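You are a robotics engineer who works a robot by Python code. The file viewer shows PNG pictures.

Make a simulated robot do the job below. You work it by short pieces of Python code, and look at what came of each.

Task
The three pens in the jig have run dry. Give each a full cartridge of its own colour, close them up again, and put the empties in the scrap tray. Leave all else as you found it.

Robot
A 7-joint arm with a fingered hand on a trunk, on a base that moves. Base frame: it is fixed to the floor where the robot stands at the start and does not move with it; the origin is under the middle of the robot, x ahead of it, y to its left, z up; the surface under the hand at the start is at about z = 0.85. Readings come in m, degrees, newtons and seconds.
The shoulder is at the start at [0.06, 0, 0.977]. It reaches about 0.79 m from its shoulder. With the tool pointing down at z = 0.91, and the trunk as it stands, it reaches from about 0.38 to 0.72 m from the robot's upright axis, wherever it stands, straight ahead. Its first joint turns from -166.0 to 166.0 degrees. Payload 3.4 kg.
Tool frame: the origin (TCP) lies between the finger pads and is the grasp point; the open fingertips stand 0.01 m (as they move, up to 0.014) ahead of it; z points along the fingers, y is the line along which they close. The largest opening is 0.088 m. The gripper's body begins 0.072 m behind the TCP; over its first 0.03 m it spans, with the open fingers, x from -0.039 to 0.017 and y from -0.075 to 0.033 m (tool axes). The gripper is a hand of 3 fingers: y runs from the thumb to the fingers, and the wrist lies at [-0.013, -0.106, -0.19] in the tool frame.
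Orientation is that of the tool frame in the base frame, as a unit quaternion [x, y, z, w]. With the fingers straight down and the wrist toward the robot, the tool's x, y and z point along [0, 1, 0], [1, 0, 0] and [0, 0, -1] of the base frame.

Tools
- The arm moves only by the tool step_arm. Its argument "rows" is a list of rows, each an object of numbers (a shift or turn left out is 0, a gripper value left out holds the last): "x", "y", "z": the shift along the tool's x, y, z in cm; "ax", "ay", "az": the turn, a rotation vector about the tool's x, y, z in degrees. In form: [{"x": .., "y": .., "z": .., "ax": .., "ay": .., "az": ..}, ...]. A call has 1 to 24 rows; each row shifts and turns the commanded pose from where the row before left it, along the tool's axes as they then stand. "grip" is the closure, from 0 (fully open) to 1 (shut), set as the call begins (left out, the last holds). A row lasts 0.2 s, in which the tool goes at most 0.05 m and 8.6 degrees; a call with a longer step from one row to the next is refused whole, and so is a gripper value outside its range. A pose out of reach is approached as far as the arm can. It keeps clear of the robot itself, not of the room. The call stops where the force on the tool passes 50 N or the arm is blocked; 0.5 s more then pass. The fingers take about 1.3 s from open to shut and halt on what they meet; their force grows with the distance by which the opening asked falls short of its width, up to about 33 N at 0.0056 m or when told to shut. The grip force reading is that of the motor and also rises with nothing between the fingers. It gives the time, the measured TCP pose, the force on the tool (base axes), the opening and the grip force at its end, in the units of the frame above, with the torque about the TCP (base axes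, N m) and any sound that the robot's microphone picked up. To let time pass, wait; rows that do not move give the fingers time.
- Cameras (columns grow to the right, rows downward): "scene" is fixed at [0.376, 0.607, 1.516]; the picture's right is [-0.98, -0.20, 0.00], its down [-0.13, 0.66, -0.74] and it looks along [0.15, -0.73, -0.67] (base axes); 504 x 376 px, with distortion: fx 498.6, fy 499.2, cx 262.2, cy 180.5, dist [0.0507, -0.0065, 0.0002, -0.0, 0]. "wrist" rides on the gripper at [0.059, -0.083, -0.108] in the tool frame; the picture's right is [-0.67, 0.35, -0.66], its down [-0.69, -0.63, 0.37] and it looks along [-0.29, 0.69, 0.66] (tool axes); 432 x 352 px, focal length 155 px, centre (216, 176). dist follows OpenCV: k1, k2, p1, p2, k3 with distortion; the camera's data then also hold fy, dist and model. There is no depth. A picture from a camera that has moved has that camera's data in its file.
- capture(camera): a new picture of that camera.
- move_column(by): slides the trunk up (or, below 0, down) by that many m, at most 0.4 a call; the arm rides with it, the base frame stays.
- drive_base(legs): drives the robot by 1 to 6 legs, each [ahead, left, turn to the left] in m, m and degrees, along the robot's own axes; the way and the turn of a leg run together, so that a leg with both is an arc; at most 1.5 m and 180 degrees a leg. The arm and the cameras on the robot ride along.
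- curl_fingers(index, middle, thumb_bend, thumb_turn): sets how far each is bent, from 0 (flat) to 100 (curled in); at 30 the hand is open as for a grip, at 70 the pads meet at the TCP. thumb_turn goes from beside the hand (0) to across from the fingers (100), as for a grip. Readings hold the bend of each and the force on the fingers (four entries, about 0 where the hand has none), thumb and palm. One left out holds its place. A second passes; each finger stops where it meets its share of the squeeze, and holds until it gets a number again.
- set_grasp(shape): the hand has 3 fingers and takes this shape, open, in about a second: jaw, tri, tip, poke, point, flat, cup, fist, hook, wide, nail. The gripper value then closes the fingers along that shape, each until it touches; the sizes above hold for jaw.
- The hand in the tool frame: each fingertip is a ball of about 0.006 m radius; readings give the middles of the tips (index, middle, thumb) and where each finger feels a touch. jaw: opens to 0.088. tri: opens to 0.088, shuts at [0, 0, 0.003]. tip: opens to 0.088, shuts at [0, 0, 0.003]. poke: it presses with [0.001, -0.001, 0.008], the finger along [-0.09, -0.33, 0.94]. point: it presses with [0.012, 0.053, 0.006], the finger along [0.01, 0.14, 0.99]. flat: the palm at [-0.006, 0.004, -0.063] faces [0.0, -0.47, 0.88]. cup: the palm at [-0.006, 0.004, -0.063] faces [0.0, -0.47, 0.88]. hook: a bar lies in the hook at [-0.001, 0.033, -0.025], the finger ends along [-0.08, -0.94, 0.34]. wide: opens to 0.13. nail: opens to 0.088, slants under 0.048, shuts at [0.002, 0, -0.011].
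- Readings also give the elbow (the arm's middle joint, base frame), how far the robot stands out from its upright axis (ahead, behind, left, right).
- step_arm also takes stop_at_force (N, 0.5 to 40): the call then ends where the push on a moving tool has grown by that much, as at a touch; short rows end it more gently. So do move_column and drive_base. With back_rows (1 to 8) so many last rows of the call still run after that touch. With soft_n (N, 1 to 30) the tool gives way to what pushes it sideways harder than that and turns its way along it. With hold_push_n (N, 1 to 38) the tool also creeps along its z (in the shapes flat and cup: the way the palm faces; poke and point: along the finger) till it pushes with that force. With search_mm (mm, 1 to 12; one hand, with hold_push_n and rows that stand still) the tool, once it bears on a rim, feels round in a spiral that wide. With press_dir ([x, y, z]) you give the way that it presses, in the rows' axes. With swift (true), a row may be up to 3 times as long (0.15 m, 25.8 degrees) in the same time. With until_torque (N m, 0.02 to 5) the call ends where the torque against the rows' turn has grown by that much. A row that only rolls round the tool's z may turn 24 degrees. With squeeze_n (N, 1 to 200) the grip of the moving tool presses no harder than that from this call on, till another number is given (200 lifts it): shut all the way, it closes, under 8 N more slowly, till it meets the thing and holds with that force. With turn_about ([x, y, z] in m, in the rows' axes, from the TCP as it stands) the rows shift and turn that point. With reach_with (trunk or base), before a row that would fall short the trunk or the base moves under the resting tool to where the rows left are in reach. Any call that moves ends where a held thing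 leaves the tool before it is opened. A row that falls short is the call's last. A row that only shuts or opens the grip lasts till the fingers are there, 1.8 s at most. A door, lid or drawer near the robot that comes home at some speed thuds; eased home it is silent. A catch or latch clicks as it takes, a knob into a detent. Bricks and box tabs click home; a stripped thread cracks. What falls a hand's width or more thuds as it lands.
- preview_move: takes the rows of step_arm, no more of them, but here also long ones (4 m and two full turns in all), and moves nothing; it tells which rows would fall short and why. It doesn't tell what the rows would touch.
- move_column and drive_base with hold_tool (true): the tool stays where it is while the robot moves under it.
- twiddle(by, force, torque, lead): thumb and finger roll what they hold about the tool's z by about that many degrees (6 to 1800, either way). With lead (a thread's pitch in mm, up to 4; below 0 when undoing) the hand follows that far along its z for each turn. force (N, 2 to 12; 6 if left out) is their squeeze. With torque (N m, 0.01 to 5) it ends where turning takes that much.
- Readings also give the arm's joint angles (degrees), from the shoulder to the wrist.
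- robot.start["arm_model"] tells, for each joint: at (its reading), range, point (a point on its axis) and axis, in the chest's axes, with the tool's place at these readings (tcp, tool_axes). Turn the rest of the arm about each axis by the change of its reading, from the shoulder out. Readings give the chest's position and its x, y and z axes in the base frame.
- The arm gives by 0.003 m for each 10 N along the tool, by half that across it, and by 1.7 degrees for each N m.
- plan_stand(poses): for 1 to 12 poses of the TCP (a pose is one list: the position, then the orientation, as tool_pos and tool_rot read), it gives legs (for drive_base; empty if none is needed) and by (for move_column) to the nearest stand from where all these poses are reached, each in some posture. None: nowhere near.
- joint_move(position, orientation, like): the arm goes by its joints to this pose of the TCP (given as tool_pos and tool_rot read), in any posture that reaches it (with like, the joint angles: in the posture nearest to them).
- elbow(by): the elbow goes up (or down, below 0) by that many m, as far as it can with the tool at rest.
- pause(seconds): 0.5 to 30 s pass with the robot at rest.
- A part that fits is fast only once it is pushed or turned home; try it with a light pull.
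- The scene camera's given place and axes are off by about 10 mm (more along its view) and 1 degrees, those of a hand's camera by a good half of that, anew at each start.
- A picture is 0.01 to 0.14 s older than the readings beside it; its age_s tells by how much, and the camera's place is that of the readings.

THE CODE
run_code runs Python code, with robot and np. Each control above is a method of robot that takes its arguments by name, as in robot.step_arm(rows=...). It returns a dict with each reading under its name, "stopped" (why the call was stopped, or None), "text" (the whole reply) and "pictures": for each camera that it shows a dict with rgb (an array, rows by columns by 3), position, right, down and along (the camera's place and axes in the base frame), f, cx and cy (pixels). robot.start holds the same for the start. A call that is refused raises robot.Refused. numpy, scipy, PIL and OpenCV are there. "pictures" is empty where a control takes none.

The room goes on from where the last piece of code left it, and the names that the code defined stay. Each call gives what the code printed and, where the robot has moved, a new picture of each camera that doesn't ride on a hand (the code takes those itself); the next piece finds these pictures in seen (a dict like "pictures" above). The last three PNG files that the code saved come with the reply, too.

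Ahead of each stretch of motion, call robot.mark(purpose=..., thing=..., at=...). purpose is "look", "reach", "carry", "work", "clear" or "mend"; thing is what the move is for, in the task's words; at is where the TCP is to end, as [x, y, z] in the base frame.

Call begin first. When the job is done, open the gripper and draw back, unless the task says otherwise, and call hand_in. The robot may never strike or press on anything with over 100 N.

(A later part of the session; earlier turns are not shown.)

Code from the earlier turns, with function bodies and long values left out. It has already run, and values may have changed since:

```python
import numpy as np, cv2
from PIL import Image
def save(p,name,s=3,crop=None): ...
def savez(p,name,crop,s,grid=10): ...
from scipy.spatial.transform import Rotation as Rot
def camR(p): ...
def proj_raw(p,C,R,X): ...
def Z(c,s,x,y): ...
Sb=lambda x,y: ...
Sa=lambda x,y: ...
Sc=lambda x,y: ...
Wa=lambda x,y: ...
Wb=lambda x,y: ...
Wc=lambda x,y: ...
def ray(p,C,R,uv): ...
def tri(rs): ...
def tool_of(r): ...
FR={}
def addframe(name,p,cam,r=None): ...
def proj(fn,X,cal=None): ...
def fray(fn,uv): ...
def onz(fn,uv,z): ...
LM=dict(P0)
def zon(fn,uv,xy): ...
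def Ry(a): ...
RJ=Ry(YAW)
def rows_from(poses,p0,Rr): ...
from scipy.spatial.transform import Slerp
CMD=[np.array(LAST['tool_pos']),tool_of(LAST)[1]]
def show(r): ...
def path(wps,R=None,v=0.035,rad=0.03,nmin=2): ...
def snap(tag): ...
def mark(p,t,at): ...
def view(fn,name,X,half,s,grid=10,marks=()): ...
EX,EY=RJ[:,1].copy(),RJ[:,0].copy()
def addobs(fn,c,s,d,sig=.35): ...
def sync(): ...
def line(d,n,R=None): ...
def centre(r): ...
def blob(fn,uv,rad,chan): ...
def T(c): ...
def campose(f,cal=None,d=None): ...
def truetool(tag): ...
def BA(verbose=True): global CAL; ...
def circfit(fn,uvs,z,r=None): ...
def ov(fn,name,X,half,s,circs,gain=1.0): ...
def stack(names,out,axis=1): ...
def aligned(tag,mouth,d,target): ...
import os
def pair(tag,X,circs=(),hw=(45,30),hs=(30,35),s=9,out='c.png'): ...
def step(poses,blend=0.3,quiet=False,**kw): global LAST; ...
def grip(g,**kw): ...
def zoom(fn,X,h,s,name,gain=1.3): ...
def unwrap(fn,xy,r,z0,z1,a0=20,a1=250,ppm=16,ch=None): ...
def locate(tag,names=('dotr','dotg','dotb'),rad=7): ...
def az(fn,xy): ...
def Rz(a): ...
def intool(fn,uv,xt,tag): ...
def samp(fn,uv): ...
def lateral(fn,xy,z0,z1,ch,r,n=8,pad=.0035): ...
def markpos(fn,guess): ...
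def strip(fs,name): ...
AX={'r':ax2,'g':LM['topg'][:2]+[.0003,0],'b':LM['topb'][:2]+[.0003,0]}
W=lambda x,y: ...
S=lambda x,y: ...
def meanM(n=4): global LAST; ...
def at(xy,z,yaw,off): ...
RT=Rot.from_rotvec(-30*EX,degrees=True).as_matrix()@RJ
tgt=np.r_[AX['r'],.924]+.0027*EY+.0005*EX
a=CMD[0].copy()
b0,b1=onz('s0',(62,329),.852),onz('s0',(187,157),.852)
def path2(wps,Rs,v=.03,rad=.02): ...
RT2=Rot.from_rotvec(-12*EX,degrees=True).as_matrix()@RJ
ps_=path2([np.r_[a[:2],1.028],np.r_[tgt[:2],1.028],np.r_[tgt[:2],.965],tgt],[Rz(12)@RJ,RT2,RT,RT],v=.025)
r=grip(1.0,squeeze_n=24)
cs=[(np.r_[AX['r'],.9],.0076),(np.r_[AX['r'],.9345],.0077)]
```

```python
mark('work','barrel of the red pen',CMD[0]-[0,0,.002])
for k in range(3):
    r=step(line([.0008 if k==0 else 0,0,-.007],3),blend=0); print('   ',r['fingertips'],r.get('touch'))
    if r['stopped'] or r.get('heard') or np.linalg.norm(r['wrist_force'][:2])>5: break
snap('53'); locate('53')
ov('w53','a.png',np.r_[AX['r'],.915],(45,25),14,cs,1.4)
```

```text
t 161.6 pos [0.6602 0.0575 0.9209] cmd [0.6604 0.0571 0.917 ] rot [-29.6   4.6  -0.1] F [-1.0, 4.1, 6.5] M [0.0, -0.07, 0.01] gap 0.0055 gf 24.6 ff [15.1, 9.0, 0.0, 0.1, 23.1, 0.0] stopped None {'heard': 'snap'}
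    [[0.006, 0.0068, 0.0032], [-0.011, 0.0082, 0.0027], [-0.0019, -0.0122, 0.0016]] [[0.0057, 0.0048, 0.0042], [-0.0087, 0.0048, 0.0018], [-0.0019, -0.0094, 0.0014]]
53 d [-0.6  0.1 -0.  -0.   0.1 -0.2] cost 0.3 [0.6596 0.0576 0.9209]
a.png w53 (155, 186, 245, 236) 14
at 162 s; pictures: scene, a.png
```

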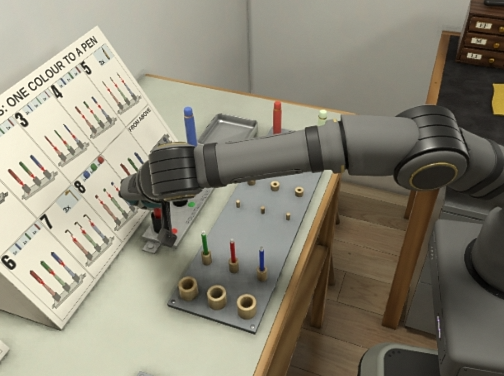

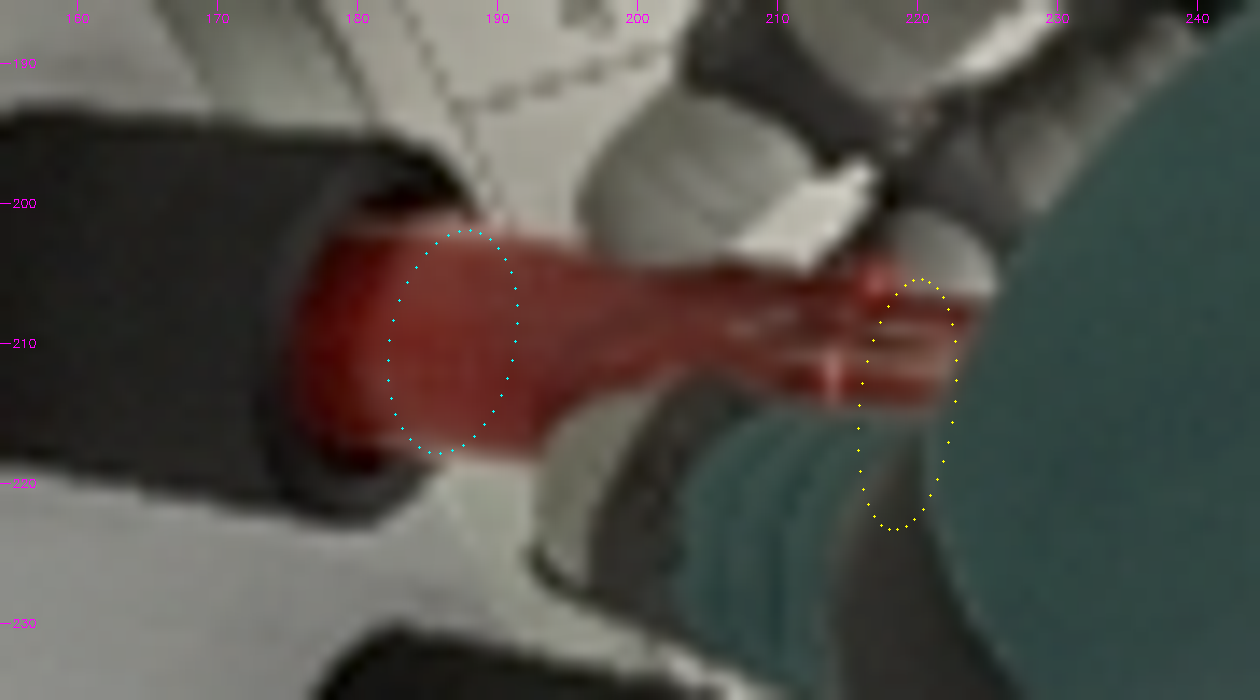

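```python
mark('clear','barrel of the red pen',CMD[0]+[0,0,.04])
r=grip(.62,squeeze_n=32)
p,R=at(AX['r'],.956,-22,(.0032,-.0008))
mark('reach','grip section of the red pen',p)
a=CMD[0].copy()
r=step(path2([np.r_[a[:2],.952],p],[Rot.from_rotvec(-22*EX,degrees=True).as_matrix()@RJ,R],v=.01,rad=.005)[:0]+[(q,Q) for q,Q in zip([a+(p-a)*min(1,s*1.6) for s in np.linspace(0,1,10)[1:]],[Slerp([0,1],Rot.from_matrix([RT,R]))(s).as_matrix() for s in(.03,.1,.22,.37,.53,.69,.83,.94,1)])],blend=0)
snap('54'); locate('54')
tp,tR=truetool('54'); print('pen in tool',tR.T@(np.r_[AX['r'],.953]-tp), r['fingertips'])
pair('54',np.r_[AX['r'],.96],[(np.r_[AX['r'],.978],.0055),(np.r_[AX['r'],.9345],.0077)],(40,28),(25,35),11,'a.png')
```

```text
t 163.8 pos [0.6605 0.0575 0.9209] cmd [0.6604 0.0571 0.917 ] rot [-29.8   4.8  -0.2] F [-0.4, 0.2, 0.6] M [0.01, -0.01, -0.02] gap 0.0329 gf 0.1 ff [0.0, 0.0, 0.0, 0.0, 0.0, 0.0] stopped None {}
t 166.0 pos [0.6571 0.0498 0.9562] cmd [0.6575 0.052  0.956 ] rot [ -0.4   0.1 -22.2] F [0.1, 0.2, -0.4] M [0.0, 0.01, -0.04] gap 0.0332 gf 0.0 ff [0.0, 0.0, 0.0, 0.0, 0.0, 0.1] stopped None {}
54 d [-0.8 -0.4  0.6 -0.2  0.2 -0.6] cost 1.6 [0.6563 0.0494 0.9568]
pen in tool [ 0.006  -0.0012  0.0038] [[0.0044, 0.0229, 0.0029], [-0.0093, 0.022, 0.0022], [0.0003, -0.0241, 0.0026]]
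c1.png w54 (163, 178, 243, 234) 11
c2.png s54 (127, 150, 177, 220) 11
at 166 s; pictures: scene, a.png
```

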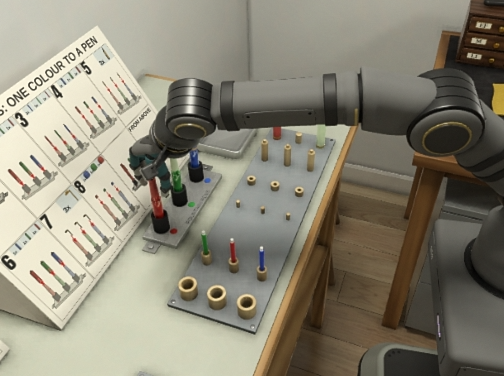

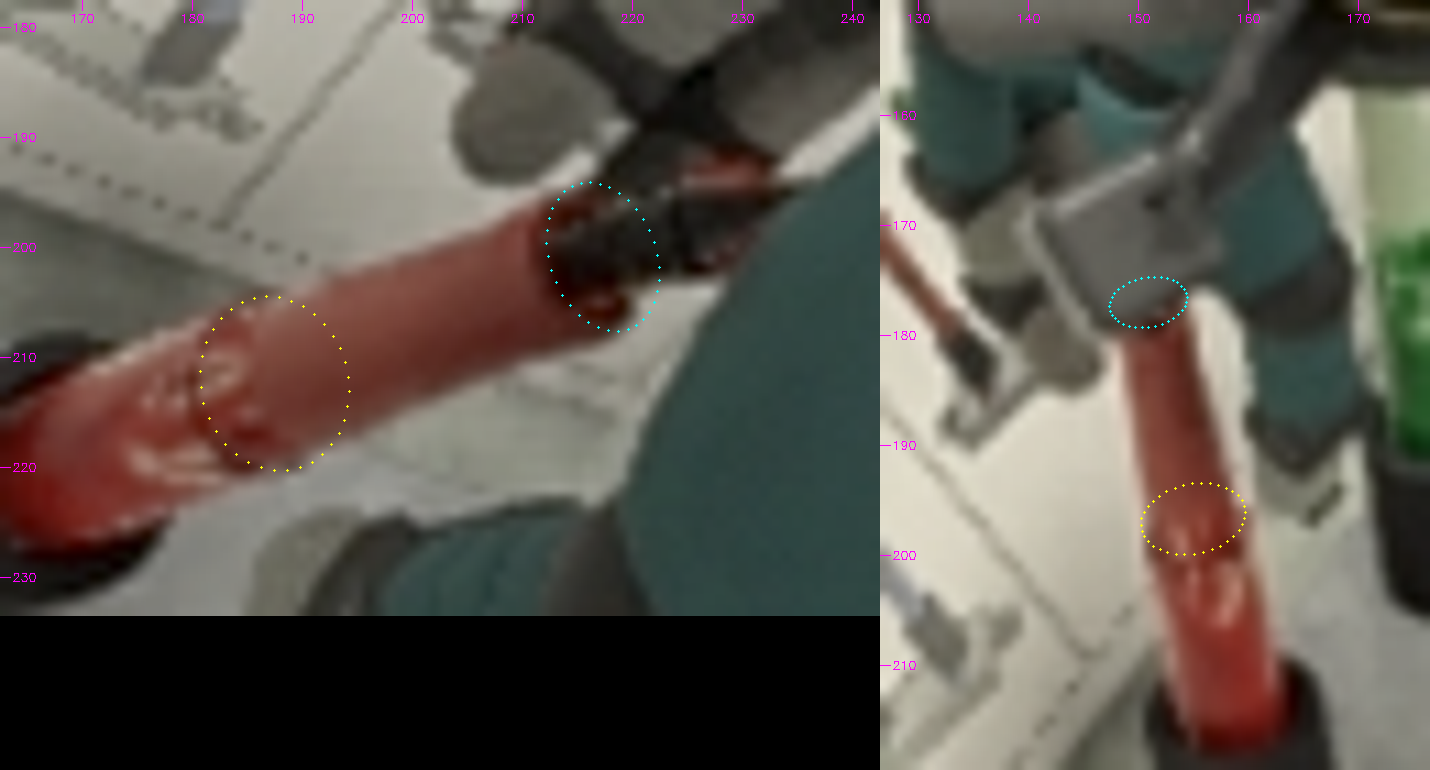

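```python
CMD[0]=np.array([.6567,.0497,.9564])
r=step(path([p],R),blend=0,quiet=True)
mark('work','grip section of the red pen',p)
r=robot.curl_fingers(index=80,middle=45,thumb_bend=71); LAST=r; show(r); print(r['fingertips'],r.get('touch'),r['bend'])
snap('55')
def tq(r,xy):
    rel=np.array(xy)-np.array(r['tool_pos'][:2]); F=r['wrist_force']; tp,tR=tool_of(r)
    return 'torque about pen %.3f'%(r['moment'][2]-(rel[0]*F[1]-rel[1]*F[0])),'F tool',np.round(tR.T@np.array(F),1),'pen in tool',np.round((tR.T@np.r_[rel,0])[:2]*1000,1)
print(tq(r,AX['r']))
pair('55',np.r_[AX['r'],.96],[],(40,28),(25,35),11,'a.png')
```

```text
t 168.3 pos [0.6565 0.0524 0.9552] cmd [0.6575 0.052  0.956 ] rot [ -0.5   0.4 -22.2] F [-0.6, 3.0, -0.4] M [0.0, 0.05, -0.06] gap 0.0043 gf 16.5 ff [16.2, 0.0, 0.0, 0.0, 17.2, 0.0] stopped None {}
[[0.0073, 0.0076, 0.0012], [-0.0093, 0.0334, 0.0031], [-0.0018, -0.0083, 0.0038]] [[0.005, 0.0063, 0.0001], None, [-0.0016, -0.0056, 0.0029]] [71.0, 45.0, 72.0, 100.0]
('torque about pen -0.067', 'F tool', array([ 2.2, -2.1,  0.4]), 'pen in tool', array([3.3, 0.2]))
c1.png w55 (166, 177, 246, 233) 11
c2.png s55 (127, 150, 177, 220) 11
at 168 s; pictures: scene, a.png
```

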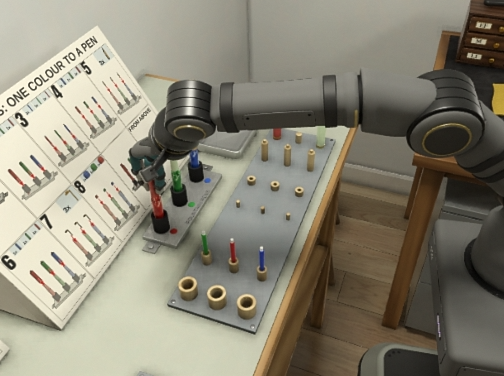

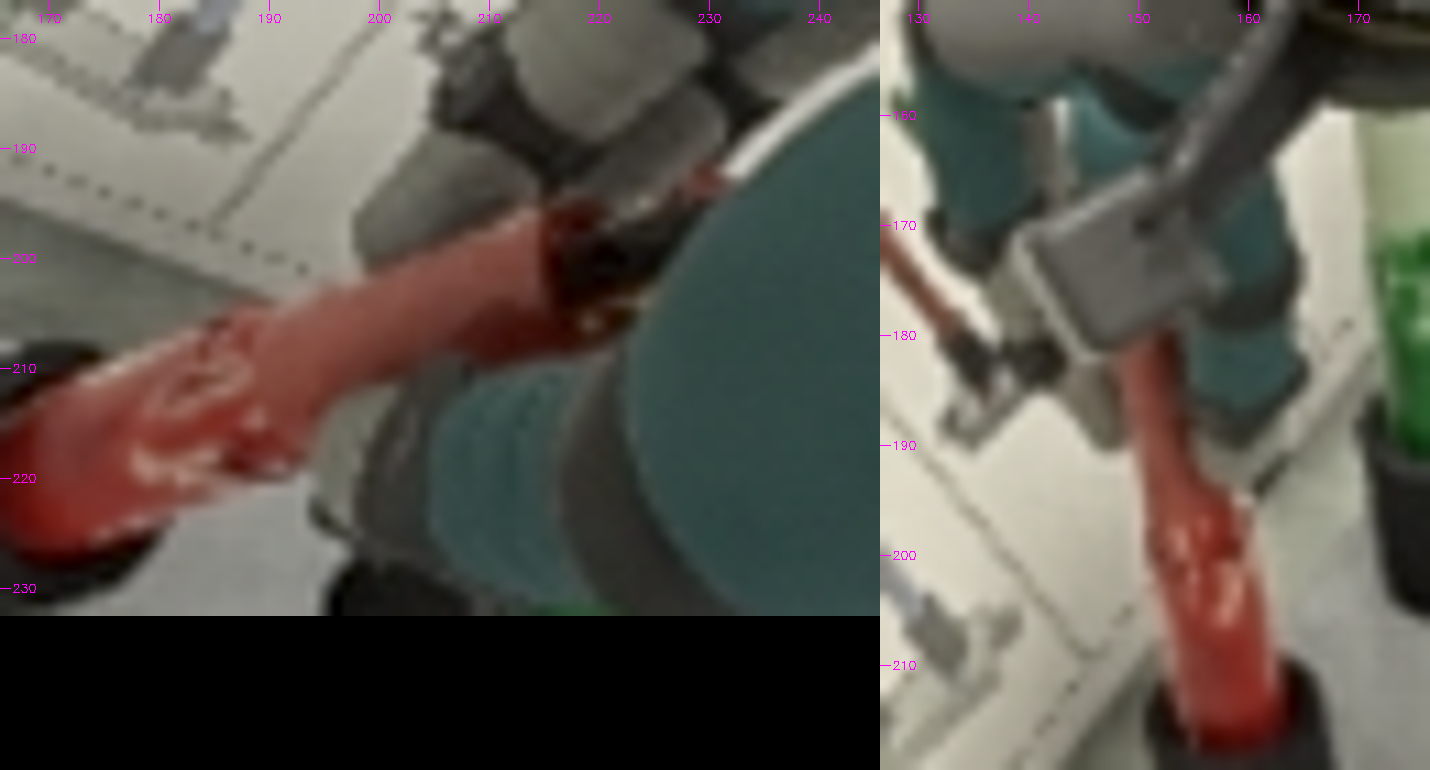

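```python
y0,o0=-22,.0032; fs=[]
for y1,o1 in((-10,.003),(2,.002),(14,.001),(26,.0)):
    r=step([at(AX['r'],.956,(y0+y1)/2,((o0+o1)/2,-.0008)),at(AX['r'],.956,y1,(o1,-.0008))],blend=0); y0,o0=y1,o1
    print('   ',tq(r,AX['r']),r['fingertips'])
    snap('56_%d'%y1); fs.append('s56_%d'%y1)
    if r['stopped'] or np.linalg.norm(r['wrist_force'])>11 or r.get('heard'): break
pair('56_%d'%y1,np.r_[AX['r'],.96],[],(40,28),(25,35),11,'a.png')
Image.fromarray(np.concatenate([FR[f]['p']['rgb'][160:212,141:167] for f in ['s46']+fs],1)).resize((26*(len(fs)+1)*12,52*12),Image.BICUBIC).save('b.png')
```

```text
t 169.2 pos [0.6578 0.0527 0.9556] cmd [0.6582 0.052  0.956 ] rot [ -0.3   0.  -10.4] F [-3.2, 1.1, 0.7] M [0.03, 0.08, -0.08] gap 0.0043 gf 16.7 ff [14.7, 0.1, 0.0, 0.0, 17.7, 0.0] stopped None {}
    ('torque about pen -0.088', 'F tool', array([-0.1, -3.4, -0.7]), 'pen in tool', array([ 2.5, -0.2])) [[0.0073, 0.0076, 0.0012], [-0.0093, 0.0334, 0.0031], [-0.0028, -0.0078, 0.0029]]
t 170.1 pos [0.6588 0.0538 0.9546] cmd [0.659 0.053 0.956] rot [-0.4  0.3  1.7] F [-2.8, 2.7, -0.3] M [0.06, -0.06, 0.01] gap 0.0034 gf 17.6 ff [18.5, 0.1, 0.0, 0.0, 16.5, 0.0] stopped None {}
    ('torque about pen 0.007', 'F tool', array([ 2.3, -3.1,  0.3]), 'pen in tool', array([ 1.3, -0.5])) [[0.0072, 0.0045, 0.0], [-0.0093, 0.0334, 0.0031], [-0.0095, -0.0022, 0.0008]]
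t 171.0 pos [0.6585 0.0543 0.9545] cmd [0.6593 0.0542 0.956 ] rot [-0.2  0.4 13.9] F [-2.2, 2.2, 0.7] M [0.1, -0.05, -0.02] gap 0.0033 gf 18.6 ff [19.8, 0.0, 0.1, 0.1, 16.7, 0.1] stopped None {}
    ('torque about pen -0.022', 'F tool', array([ 2.4, -2. , -0.7]), 'pen in tool', array([0.8, 0. ])) [[0.0068, 0.0053, -0.0002], [-0.0093, 0.0334, 0.0031], [-0.0099, -0.0011, -0.0007]]
t 171.9 pos [0.6597 0.0544 0.9538] cmd [0.6592 0.0553 0.956 ] rot [ 0.   0.3 25.8] F [-3.7, 0.8, 0.7] M [0.13, -0.07, -0.02] gap 0.0033 gf 17.8 ff [18.0, 0.0, 0.0, 0.0, 17.8, 0.0] stopped None {}
    ('torque about pen -0.022', 'F tool', array([ 1.8, -3.3, -0.7]), 'pen in tool', array([ 1., -1.])) [[0.0065, 0.0052, -0.0004], [-0.0093, 0.0334, 0.0031], [-0.0099, -0.0011, -0.0007]]
c1.png w56_26 (169, 181, 249, 237) 11
c2.png s56_26 (127, 150, 177, 220) 11
at 172 s; pictures: scene, a.png, b.png
```

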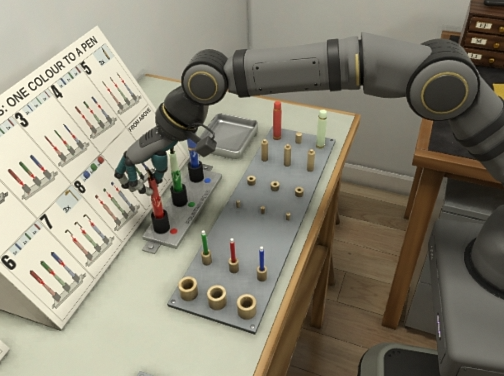

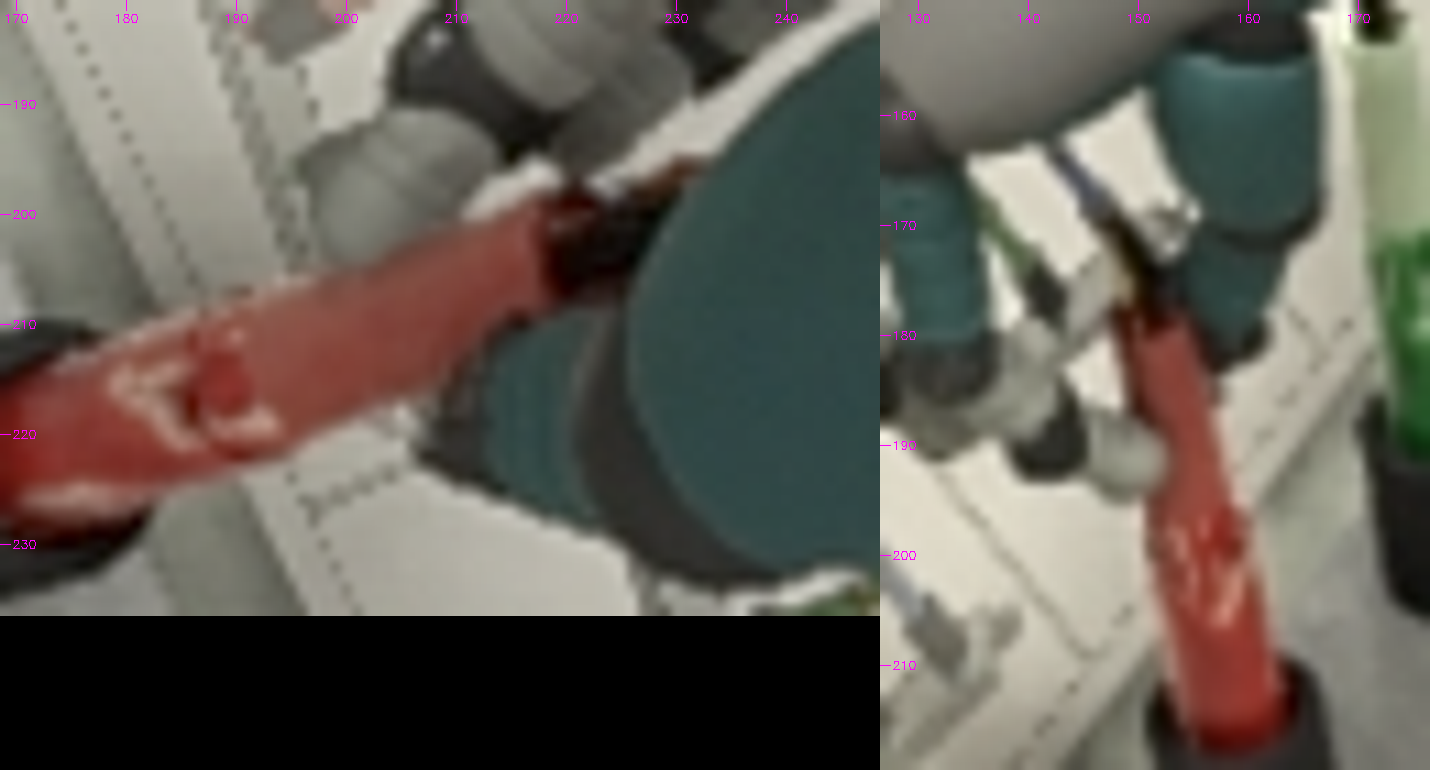

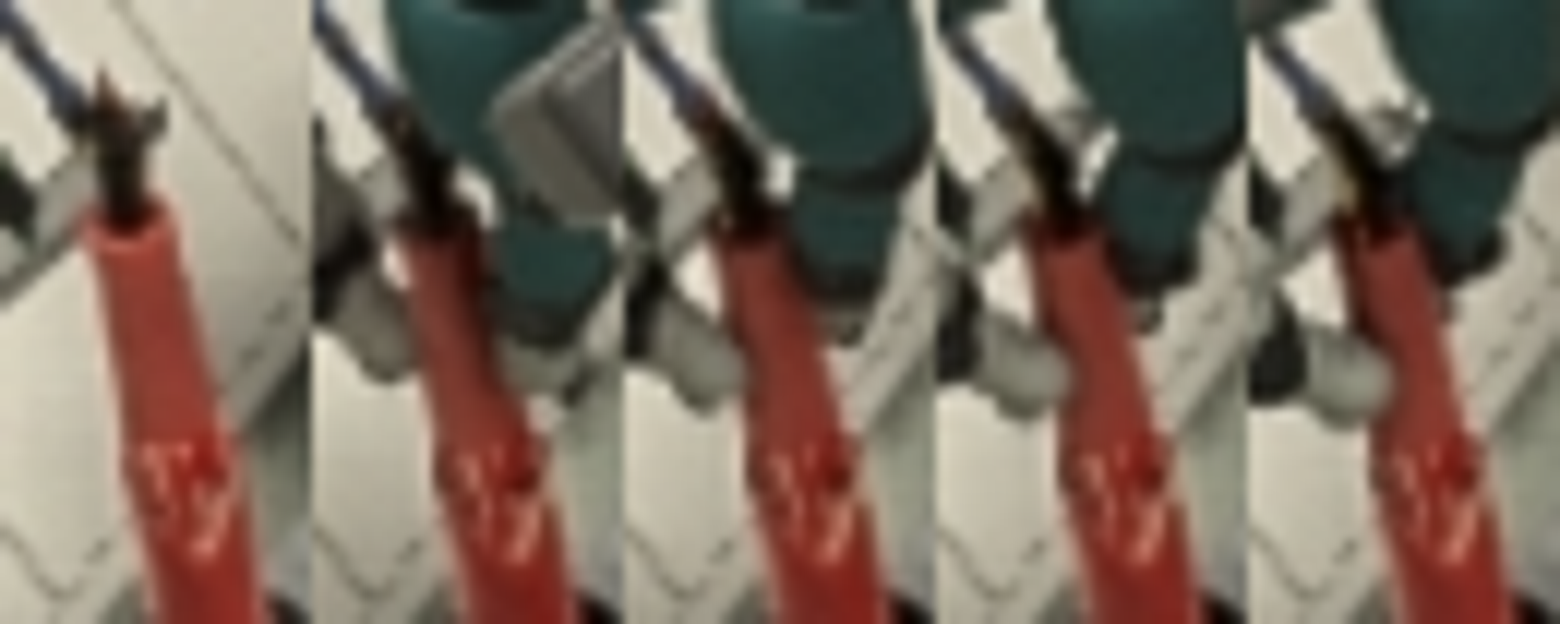

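```python
r=grip(.66,squeeze_n=12)
p,R=at(AX['r'],.957,-25,(-.0018,-.0008))
mark('reach','grip section of the red pen',p)
r=step(path([p],R,nmin=4),blend=.5)
snap('57'); locate('57')
tp,tR=truetool('57'); print('pen in tool',tR.T@(np.r_[AX['r'],.953]-tp), r['fingertips'])
pair('57',np.r_[AX['r'],.96],[(np.r_[AX['r'],.978],.0055),(np.r_[AX['r'],.9345],.0077)],(40,28),(25,35),11,'a.png')
```

```text
t 174.2 pos [0.661  0.0553 0.9557] cmd [0.6592 0.0553 0.956 ] rot [-0.1  0.3 25.9] F [0.2, -0.5, -0.5] M [0.0, 0.01, -0.05] gap 0.0327 gf 0.0 ff [0.1, 0.1, 0.0, 0.0, 0.0, 0.0] stopped None {}
t 177.2 pos [0.6607 0.057  0.9564] cmd [0.6604 0.0566 0.9567] rot [ -0.3   0.2 -25.3] F [0.0, 0.2, 0.1] M [0.0, -0.01, 0.03] gap 0.0319 gf 0.0 ff [0.1, 0.1, 0.0, 0.0, 0.0, 0.1] stopped None {}
57 d [-0.3 -0.2 -0.2  0.1  0.   0.3] cost 0.9 [0.6604 0.0568 0.9562]
pen in tool [-0.0025 -0.0007  0.0032] [[0.0047, 0.0204, 0.0029], [-0.0095, 0.0213, 0.0026], [-0.0003, -0.0224, 0.0012]]
c1.png w57 (170, 182, 250, 238) 11
c2.png s57 (127, 150, 177, 220) 11
at 177 s; pictures: scene, a.png
```

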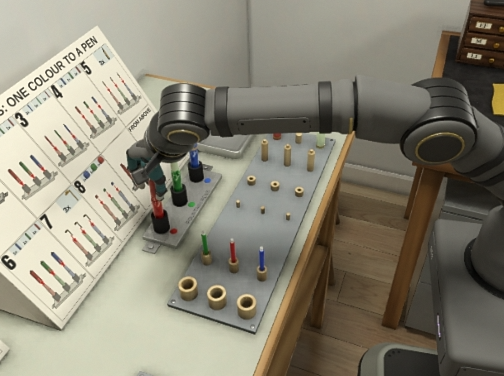

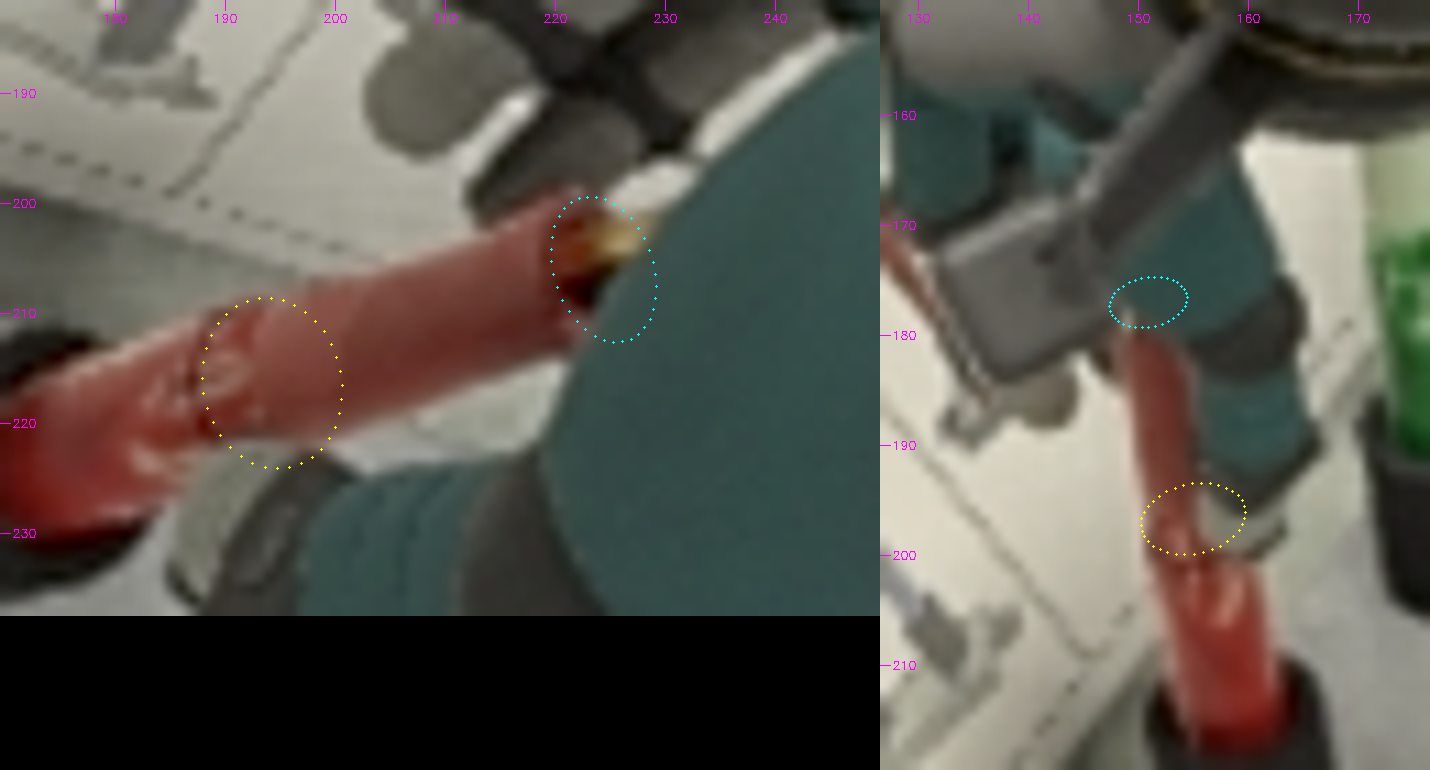

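```python
r=grip(1.0,squeeze_n=10); print(r['fingertips'],r.get('touch'))
snap('58')
mark('work','grip section of the red pen',CMD[0]+[0,0,.005])
r=step(line([0,0,.005],3),stop_at_force=4,blend=0); print(r['fingertips'],r.get('touch'))
snap('59'); locate('59')
for t,o in(('58','a.png'),('59','b.png')): pair(t,np.r_[AX['r'],.95],[],(40,28),(25,35),11,o)
```

```text
t 179.1 pos [0.6626 0.0568 0.9565] cmd [0.6604 0.0566 0.9567] rot [ -0.1   0.2 -25.1] F [0.3, 0.5, 0.3] M [0.04, -0.02, 0.01] gap 0.0077 gf 4.8 ff [2.5, 1.7, 0.1, 0.0, 3.1, 0.1] stopped None {}
[[0.0049, 0.0058, 0.0029], [-0.0091, 0.0092, 0.0029], [-0.0003, -0.0112, 0.0018]] [[0.002, 0.0026, 0.0033], [-0.0063, 0.004, 0.0031], [-0.0012, -0.0063, 0.0021]]
t 180.4 pos [0.6622 0.0572 0.9579] cmd [0.6604 0.0566 0.9579] rot [ -0.2   0.1 -25.1] F [-0.6, 0.6, -2.1] M [-0.02, -0.04, -0.01] gap 0.0045 gf 9.8 ff [3.4, 4.8, 0.0, 0.1, 7.9, 0.1] stopped stopped in row 3: the force on the tool changed by as much as was asked; the commanded pose now lies on the row's line, as far along as the tool got {}
[[0.006, 0.0033, 0.0023], [-0.0102, 0.008, 0.0039], [0.001, -0.01, 0.0026]] [[0.0027, 0.0014, 0.002], [-0.0074, 0.0053, 0.004], [-0.0006, -0.0066, 0.0024]]
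59 d [-0.6  0.2  0.2 -0.1  0.2 -0.4] cost 0.5 [0.6616 0.0574 0.9581]
c1.png w58 (163, 185, 243, 241) 11
c2.png s58 (128, 154, 178, 224) 11
c1.png w59 (163, 185, 243, 241) 11
c2.png s59 (128, 154, 178, 224) 11
at 180 s; pictures: scene, a.png, b.png
```

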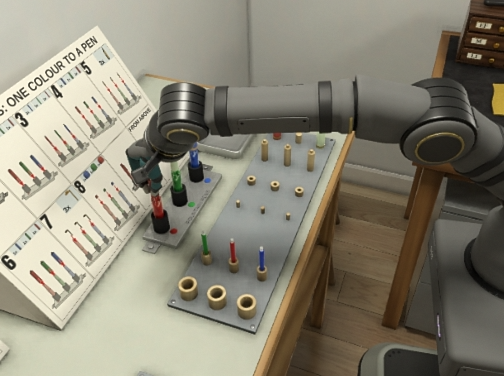

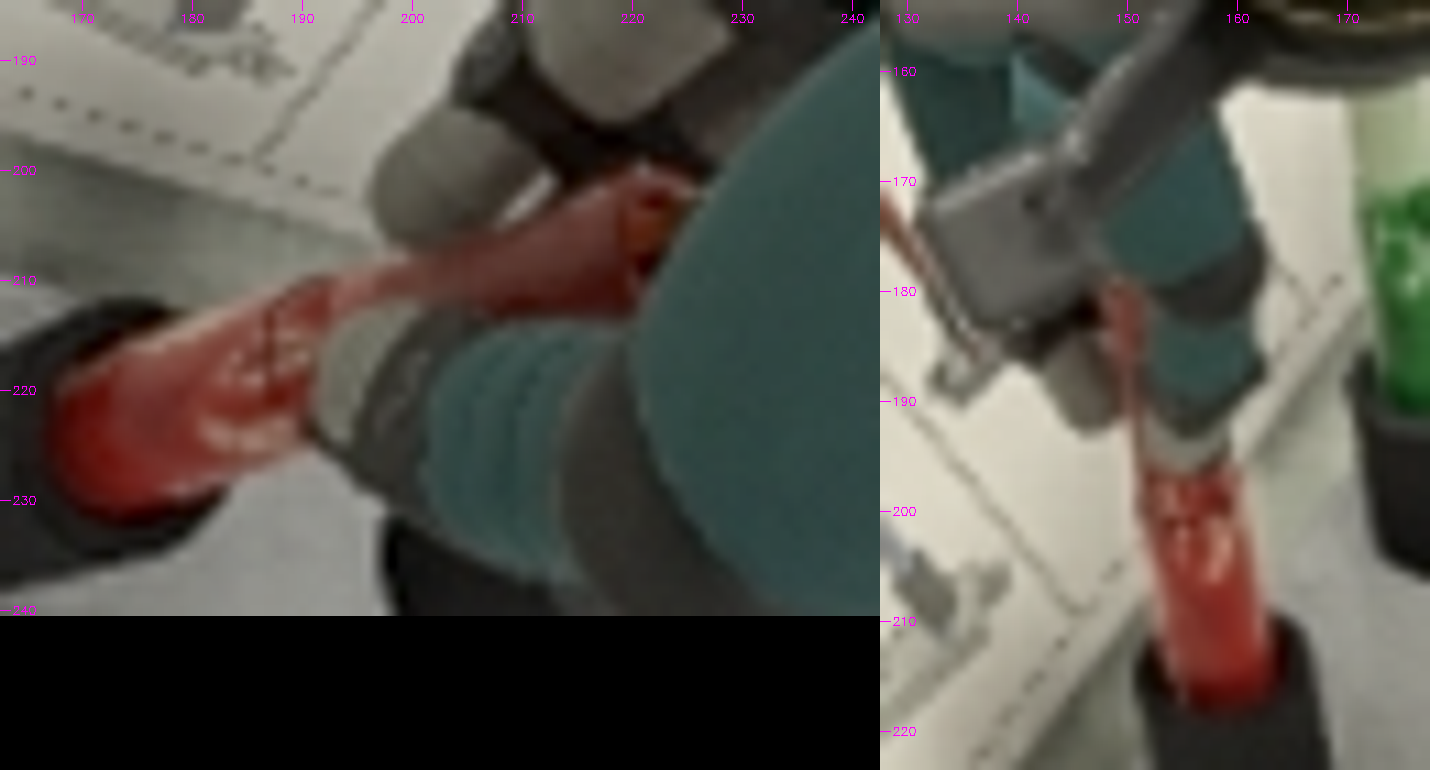

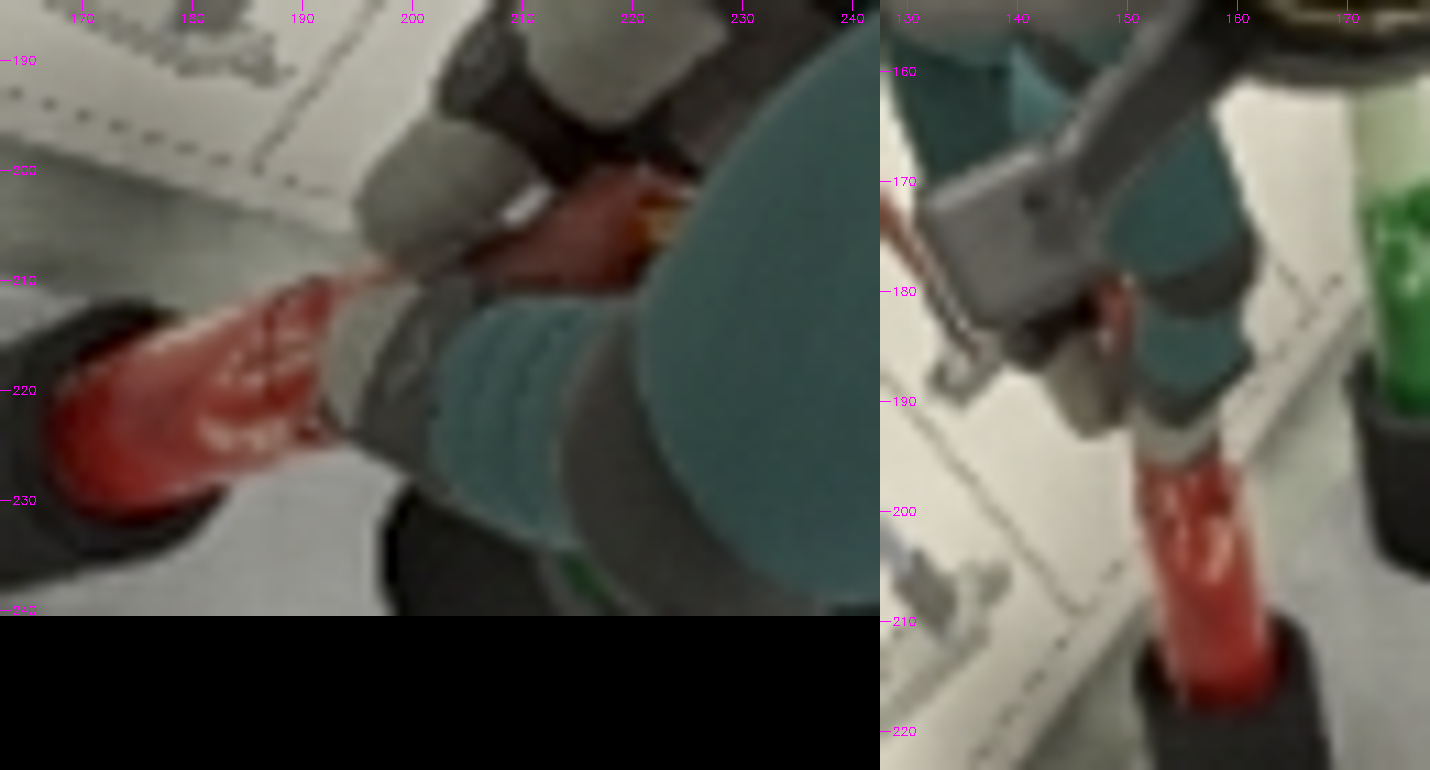

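```python
VOFF=(-.0022,-.0012)
def arc(xy,z0,z1,y0,y1,off=VOFF,dmax=8.3):
    n=int(np.ceil(abs(y1-y0)/dmax))+1; w=np.ones(n); w[0]=w[-1]=.5; u=np.cumsum(w)/w.sum()
    return [at(xy,z0+(z1-z0)*s,y0+(y1-y0)*s,off) for s in u]
print(robot.preview_move(rows=rows_from([at(AX['r'],.96,y,VOFF) for y in(0,25,45,50,55,60,65)],*CMD))['text'])
print(robot.preview_move(rows=rows_from([at(AX['r'],.96,y,VOFF) for y in(-35,-40,-45,-50,-55)],*CMD))['text'])
CMD[0]=np.array([.6612,.0570,.9595])
r=step(arc(AX['r'],.9595,.961,-25,48),blend=0,until_torque=.25); print(tq(r,AX['r']),r['fingertips'],r.get('touch'),r["joints allow a turn about the tool's z of"])
snap('60')
pair('60',np.r_[AX['r'],.96],[],(40,28),(25,35),11,'a.png')
```

```text
every row is in reach
fingertips at the last pose, as now bent (base frame): [[0.654, 0.063, 0.958], [0.67, 0.058, 0.956], [0.651, 0.05, 0.958]]
would fall short: row 4, 5 (row 4: the arm is stretched; short by 0.002 m and 3.0 degrees; the last pose is in reach with the trunk moved by 0.05 m; with reach_with the robot looks for a place from which the rows are in reach)
fingertips at the last pose, as now bent (base frame): [[0.668, 0.055, 0.958], [0.656, 0.043, 0.956], [0.658, 0.064, 0.958]]
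t 182.9 pos [0.6566 0.0583 0.9567] cmd [0.658  0.0576 0.961 ] rot [-0.3  0.2 47.7] F [-4.0, 3.0, -1.7] M [0.03, 0.0, -0.05] gap 0.0049 gf 10.6 ff [5.7, 5.9, 0.0, 0.0, 9.7, 0.0] stopped None {}
('torque about pen -0.043', 'F tool', array([ 4.8, -1.3,  1.7]), 'pen in tool', array([-3.6, -0.5])) [[0.0046, 0.0038, 0.0028], [-0.0085, 0.0079, 0.0031], [0.001, -0.01, 0.0026]] [[0.0016, 0.0013, 0.0029], [-0.0072, 0.0052, 0.0028], [-0.0007, -0.0061, 0.0022]] [90.0, -10.0]
c1.png w60 (170, 183, 250, 239) 11
c2.png s60 (127, 150, 177, 220) 11
at 183 s; pictures: scene, a.png
```

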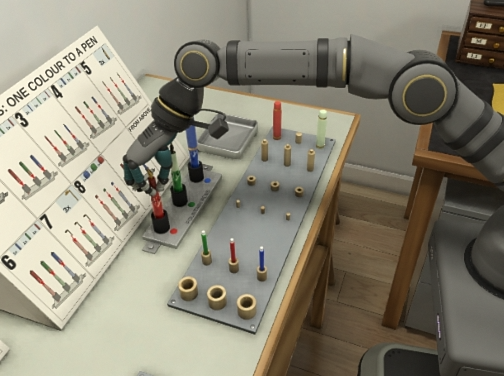

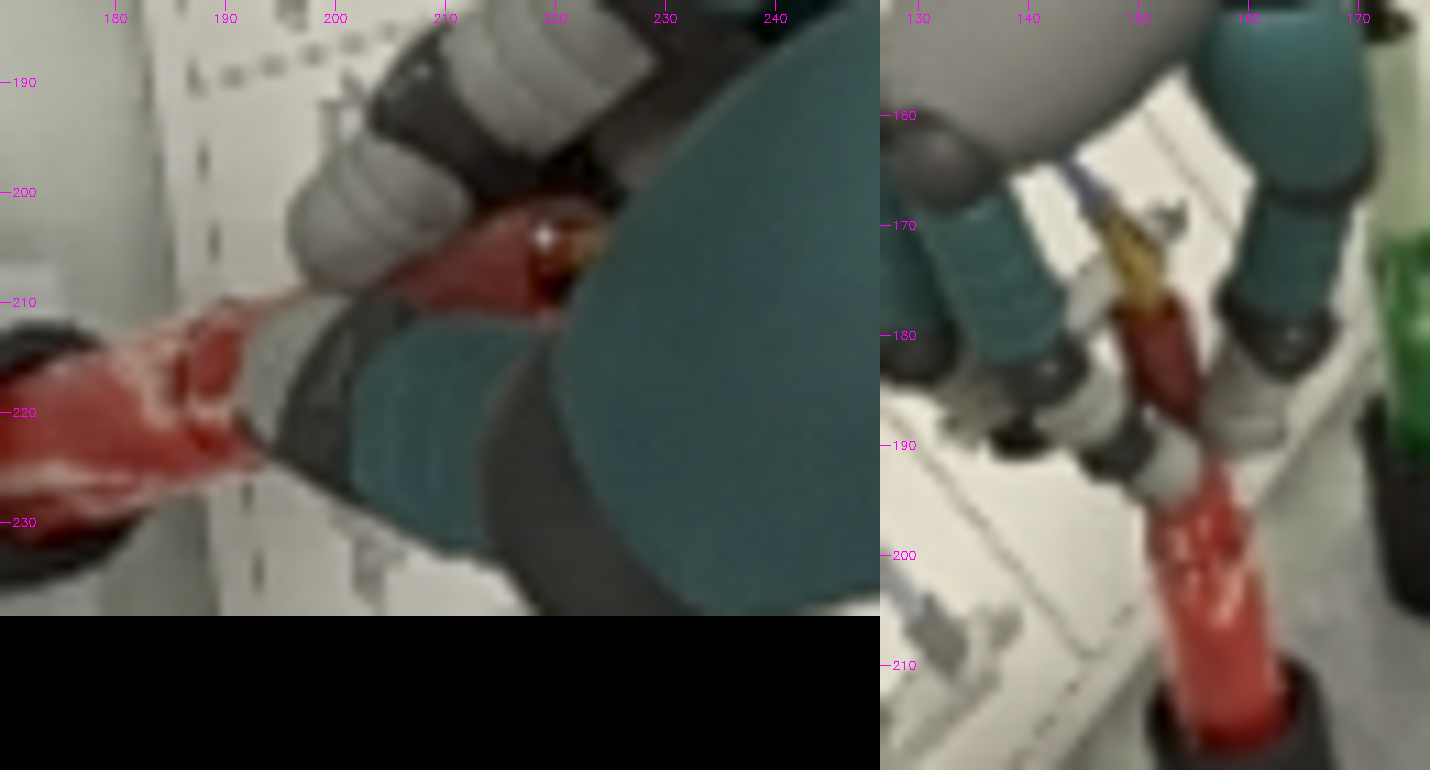

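```python
for k,v in LM.items(): print(k,np.round(v,4))
print(AX)
snap('61')
save(FR['s61']['p'],'a.png',2.5)
save(FR['w61']['p'],'b.png',2.5)
print({k:v for k,v in LAST.items() if k not in('pictures','text')})
print(LAST['text'])
```

```text
ring1 [0.5724 0.1776 0.882 ]
ring2 [0.5253 0.1856 0.882 ]
ring3 [0.478  0.1937 0.882 ]
cg [0.5618 0.1123 0.9306]
cr [0.5144 0.1203 0.9307]
cb [0.4673 0.1282 0.9306]
sp1 [ 0.5386 -0.0218  0.8706]
sp2 [ 0.4915 -0.0137  0.8706]
sp3 [ 0.4443 -0.0057  0.8706]
sr3 [ 0.4326 -0.0728  0.8692]
tp1 [ 0.5143 -0.164   0.9065]
tp2 [ 0.4671 -0.156   0.9065]
kp1 [ 0.5009 -0.2411  0.8784]
kp3 [ 0.4065 -0.225   0.8784]
screw3 [0.4651 0.2172 0.8574]
dotr [0.6353 0.0591 0.86  ]
dotg [ 0.6235 -0.0097  0.86  ]
dotb [ 0.6117 -0.0785  0.86  ]
jscrew [0.6654 0.0943 0.8535]
topr [0.658  0.0551 1.0195]
jscrew2 [ 0.6278 -0.1223  0.8535]
kp2 [ 0.4537 -0.233   0.8784]
screw1 [0.5929 0.1953 0.8574]
screw2 [ 0.5139 -0.2726  0.8574]
screw4 [ 0.3855 -0.2514  0.8574]
sr1 [ 0.5269 -0.0889  0.8692]
sr2 [ 0.4798 -0.0809  0.8692]
topb [ 0.6344 -0.0826  1.0195]
topg [ 0.6464 -0.0137  1.0197]
tp3 [ 0.4199 -0.148   0.9065]
{'r': array([0.6585, 0.0551]), 'g': array([ 0.6467, -0.0137]), 'b': array([ 0.6347, -0.0826])}
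{'stopped': None, 'clock': 182.9, 'tool_pos': [0.6566, 0.0583, 0.9567], 'tool_rot': [0.436, 0.9, -0.003, 0.001], 'wrist_force': [-4.0, 3.0, -1.7], 'moment': [0.03, 0.0, -0.05], 'finger_gap': 0.0049, 'grasp_force': 10.6, 'shape': 'jaw', 'bend': [71.0, 69.0, 66.0, 100.0], 'finger forces': [5.7, 5.9, 0.0, 0.0, 9.7, 0.0], 'fingertips': [[0.0046, 0.0038, 0.0028], [-0.0085, 0.0079, 0.0031], [0.001, -0.01, 0.0026]], 'touch': [[0.0016, 0.0013, 0.0029], [-0.0072, 0.0052, 0.0028], [-0.0007, -0.0061, 0.0022]], 'joint angles': [11.9, 47.0, 21.8, 48.3, 7.6, 57.4, -41.8], 'elbow': [0.2703, -0.0304, 1.1307], "joints allow a turn about the tool's z of": [90.0, -10.0], 'trunk travel left (down, up)': [-0.45, 0.14], 'robot x, y, heading': [0.0029, 0.0019, -0.1], 'stands out': [0.7, 0.245, 0.24, 0.237], 'chest position': [0.0008, 0.0015, 0.977], 'chest axes': [[1.0, 0.0001, 0.0002], [-0.0001, 1.0, -0.001], [-0.0002, 0.001, 1.0]]}
clock: 182.9
tool_pos: [0.6566, 0.0583, 0.9567]
tool_rot: [0.436, 0.9, -0.003, 0.001]
wrist_force: [-4.0, 3.0, -1.7]
moment: [0.03, 0.0, -0.05]
finger_gap: 0.0049
grasp_force: 10.6
shape: jaw
bend: [71.0, 69.0, 66.0, 100.0]
finger forces: [5.7, 5.9, 0.0, 0.0, 9.7, 0.0]
fingertips: [[0.0046, 0.0038, 0.0028], [-0.0085, 0.0079, 0.0031], [0.001, -0.01, 0.0026]]
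touch: [[0.0016, 0.0013, 0.0029], [-0.0072, 0.0052, 0.0028], [-0.0007, -0.0061, 0.0022]]
joint angles: [11.9, 47.0, 21.8, 48.3, 7.6, 57.4, -41.8]
elbow: [0.2703, -0.0304, 1.1307]
joints allow a turn about the tool's z of: [90.0, -10.0]
trunk travel left (down, up): [-0.45, 0.14]
robot x, y, heading: [0.0029, 0.0019, -0.1]
stands out: [0.7, 0.245, 0.24, 0.237]
chest position: [0.0008, 0.0015, 0.977]
chest axes: [[1.0, 0.0001, 0.0002], [-0.0001, 1.0, -0.001], [-0.0002, 0.001, 1.0]]
at 183 s; pictures: a.png, b.png
```

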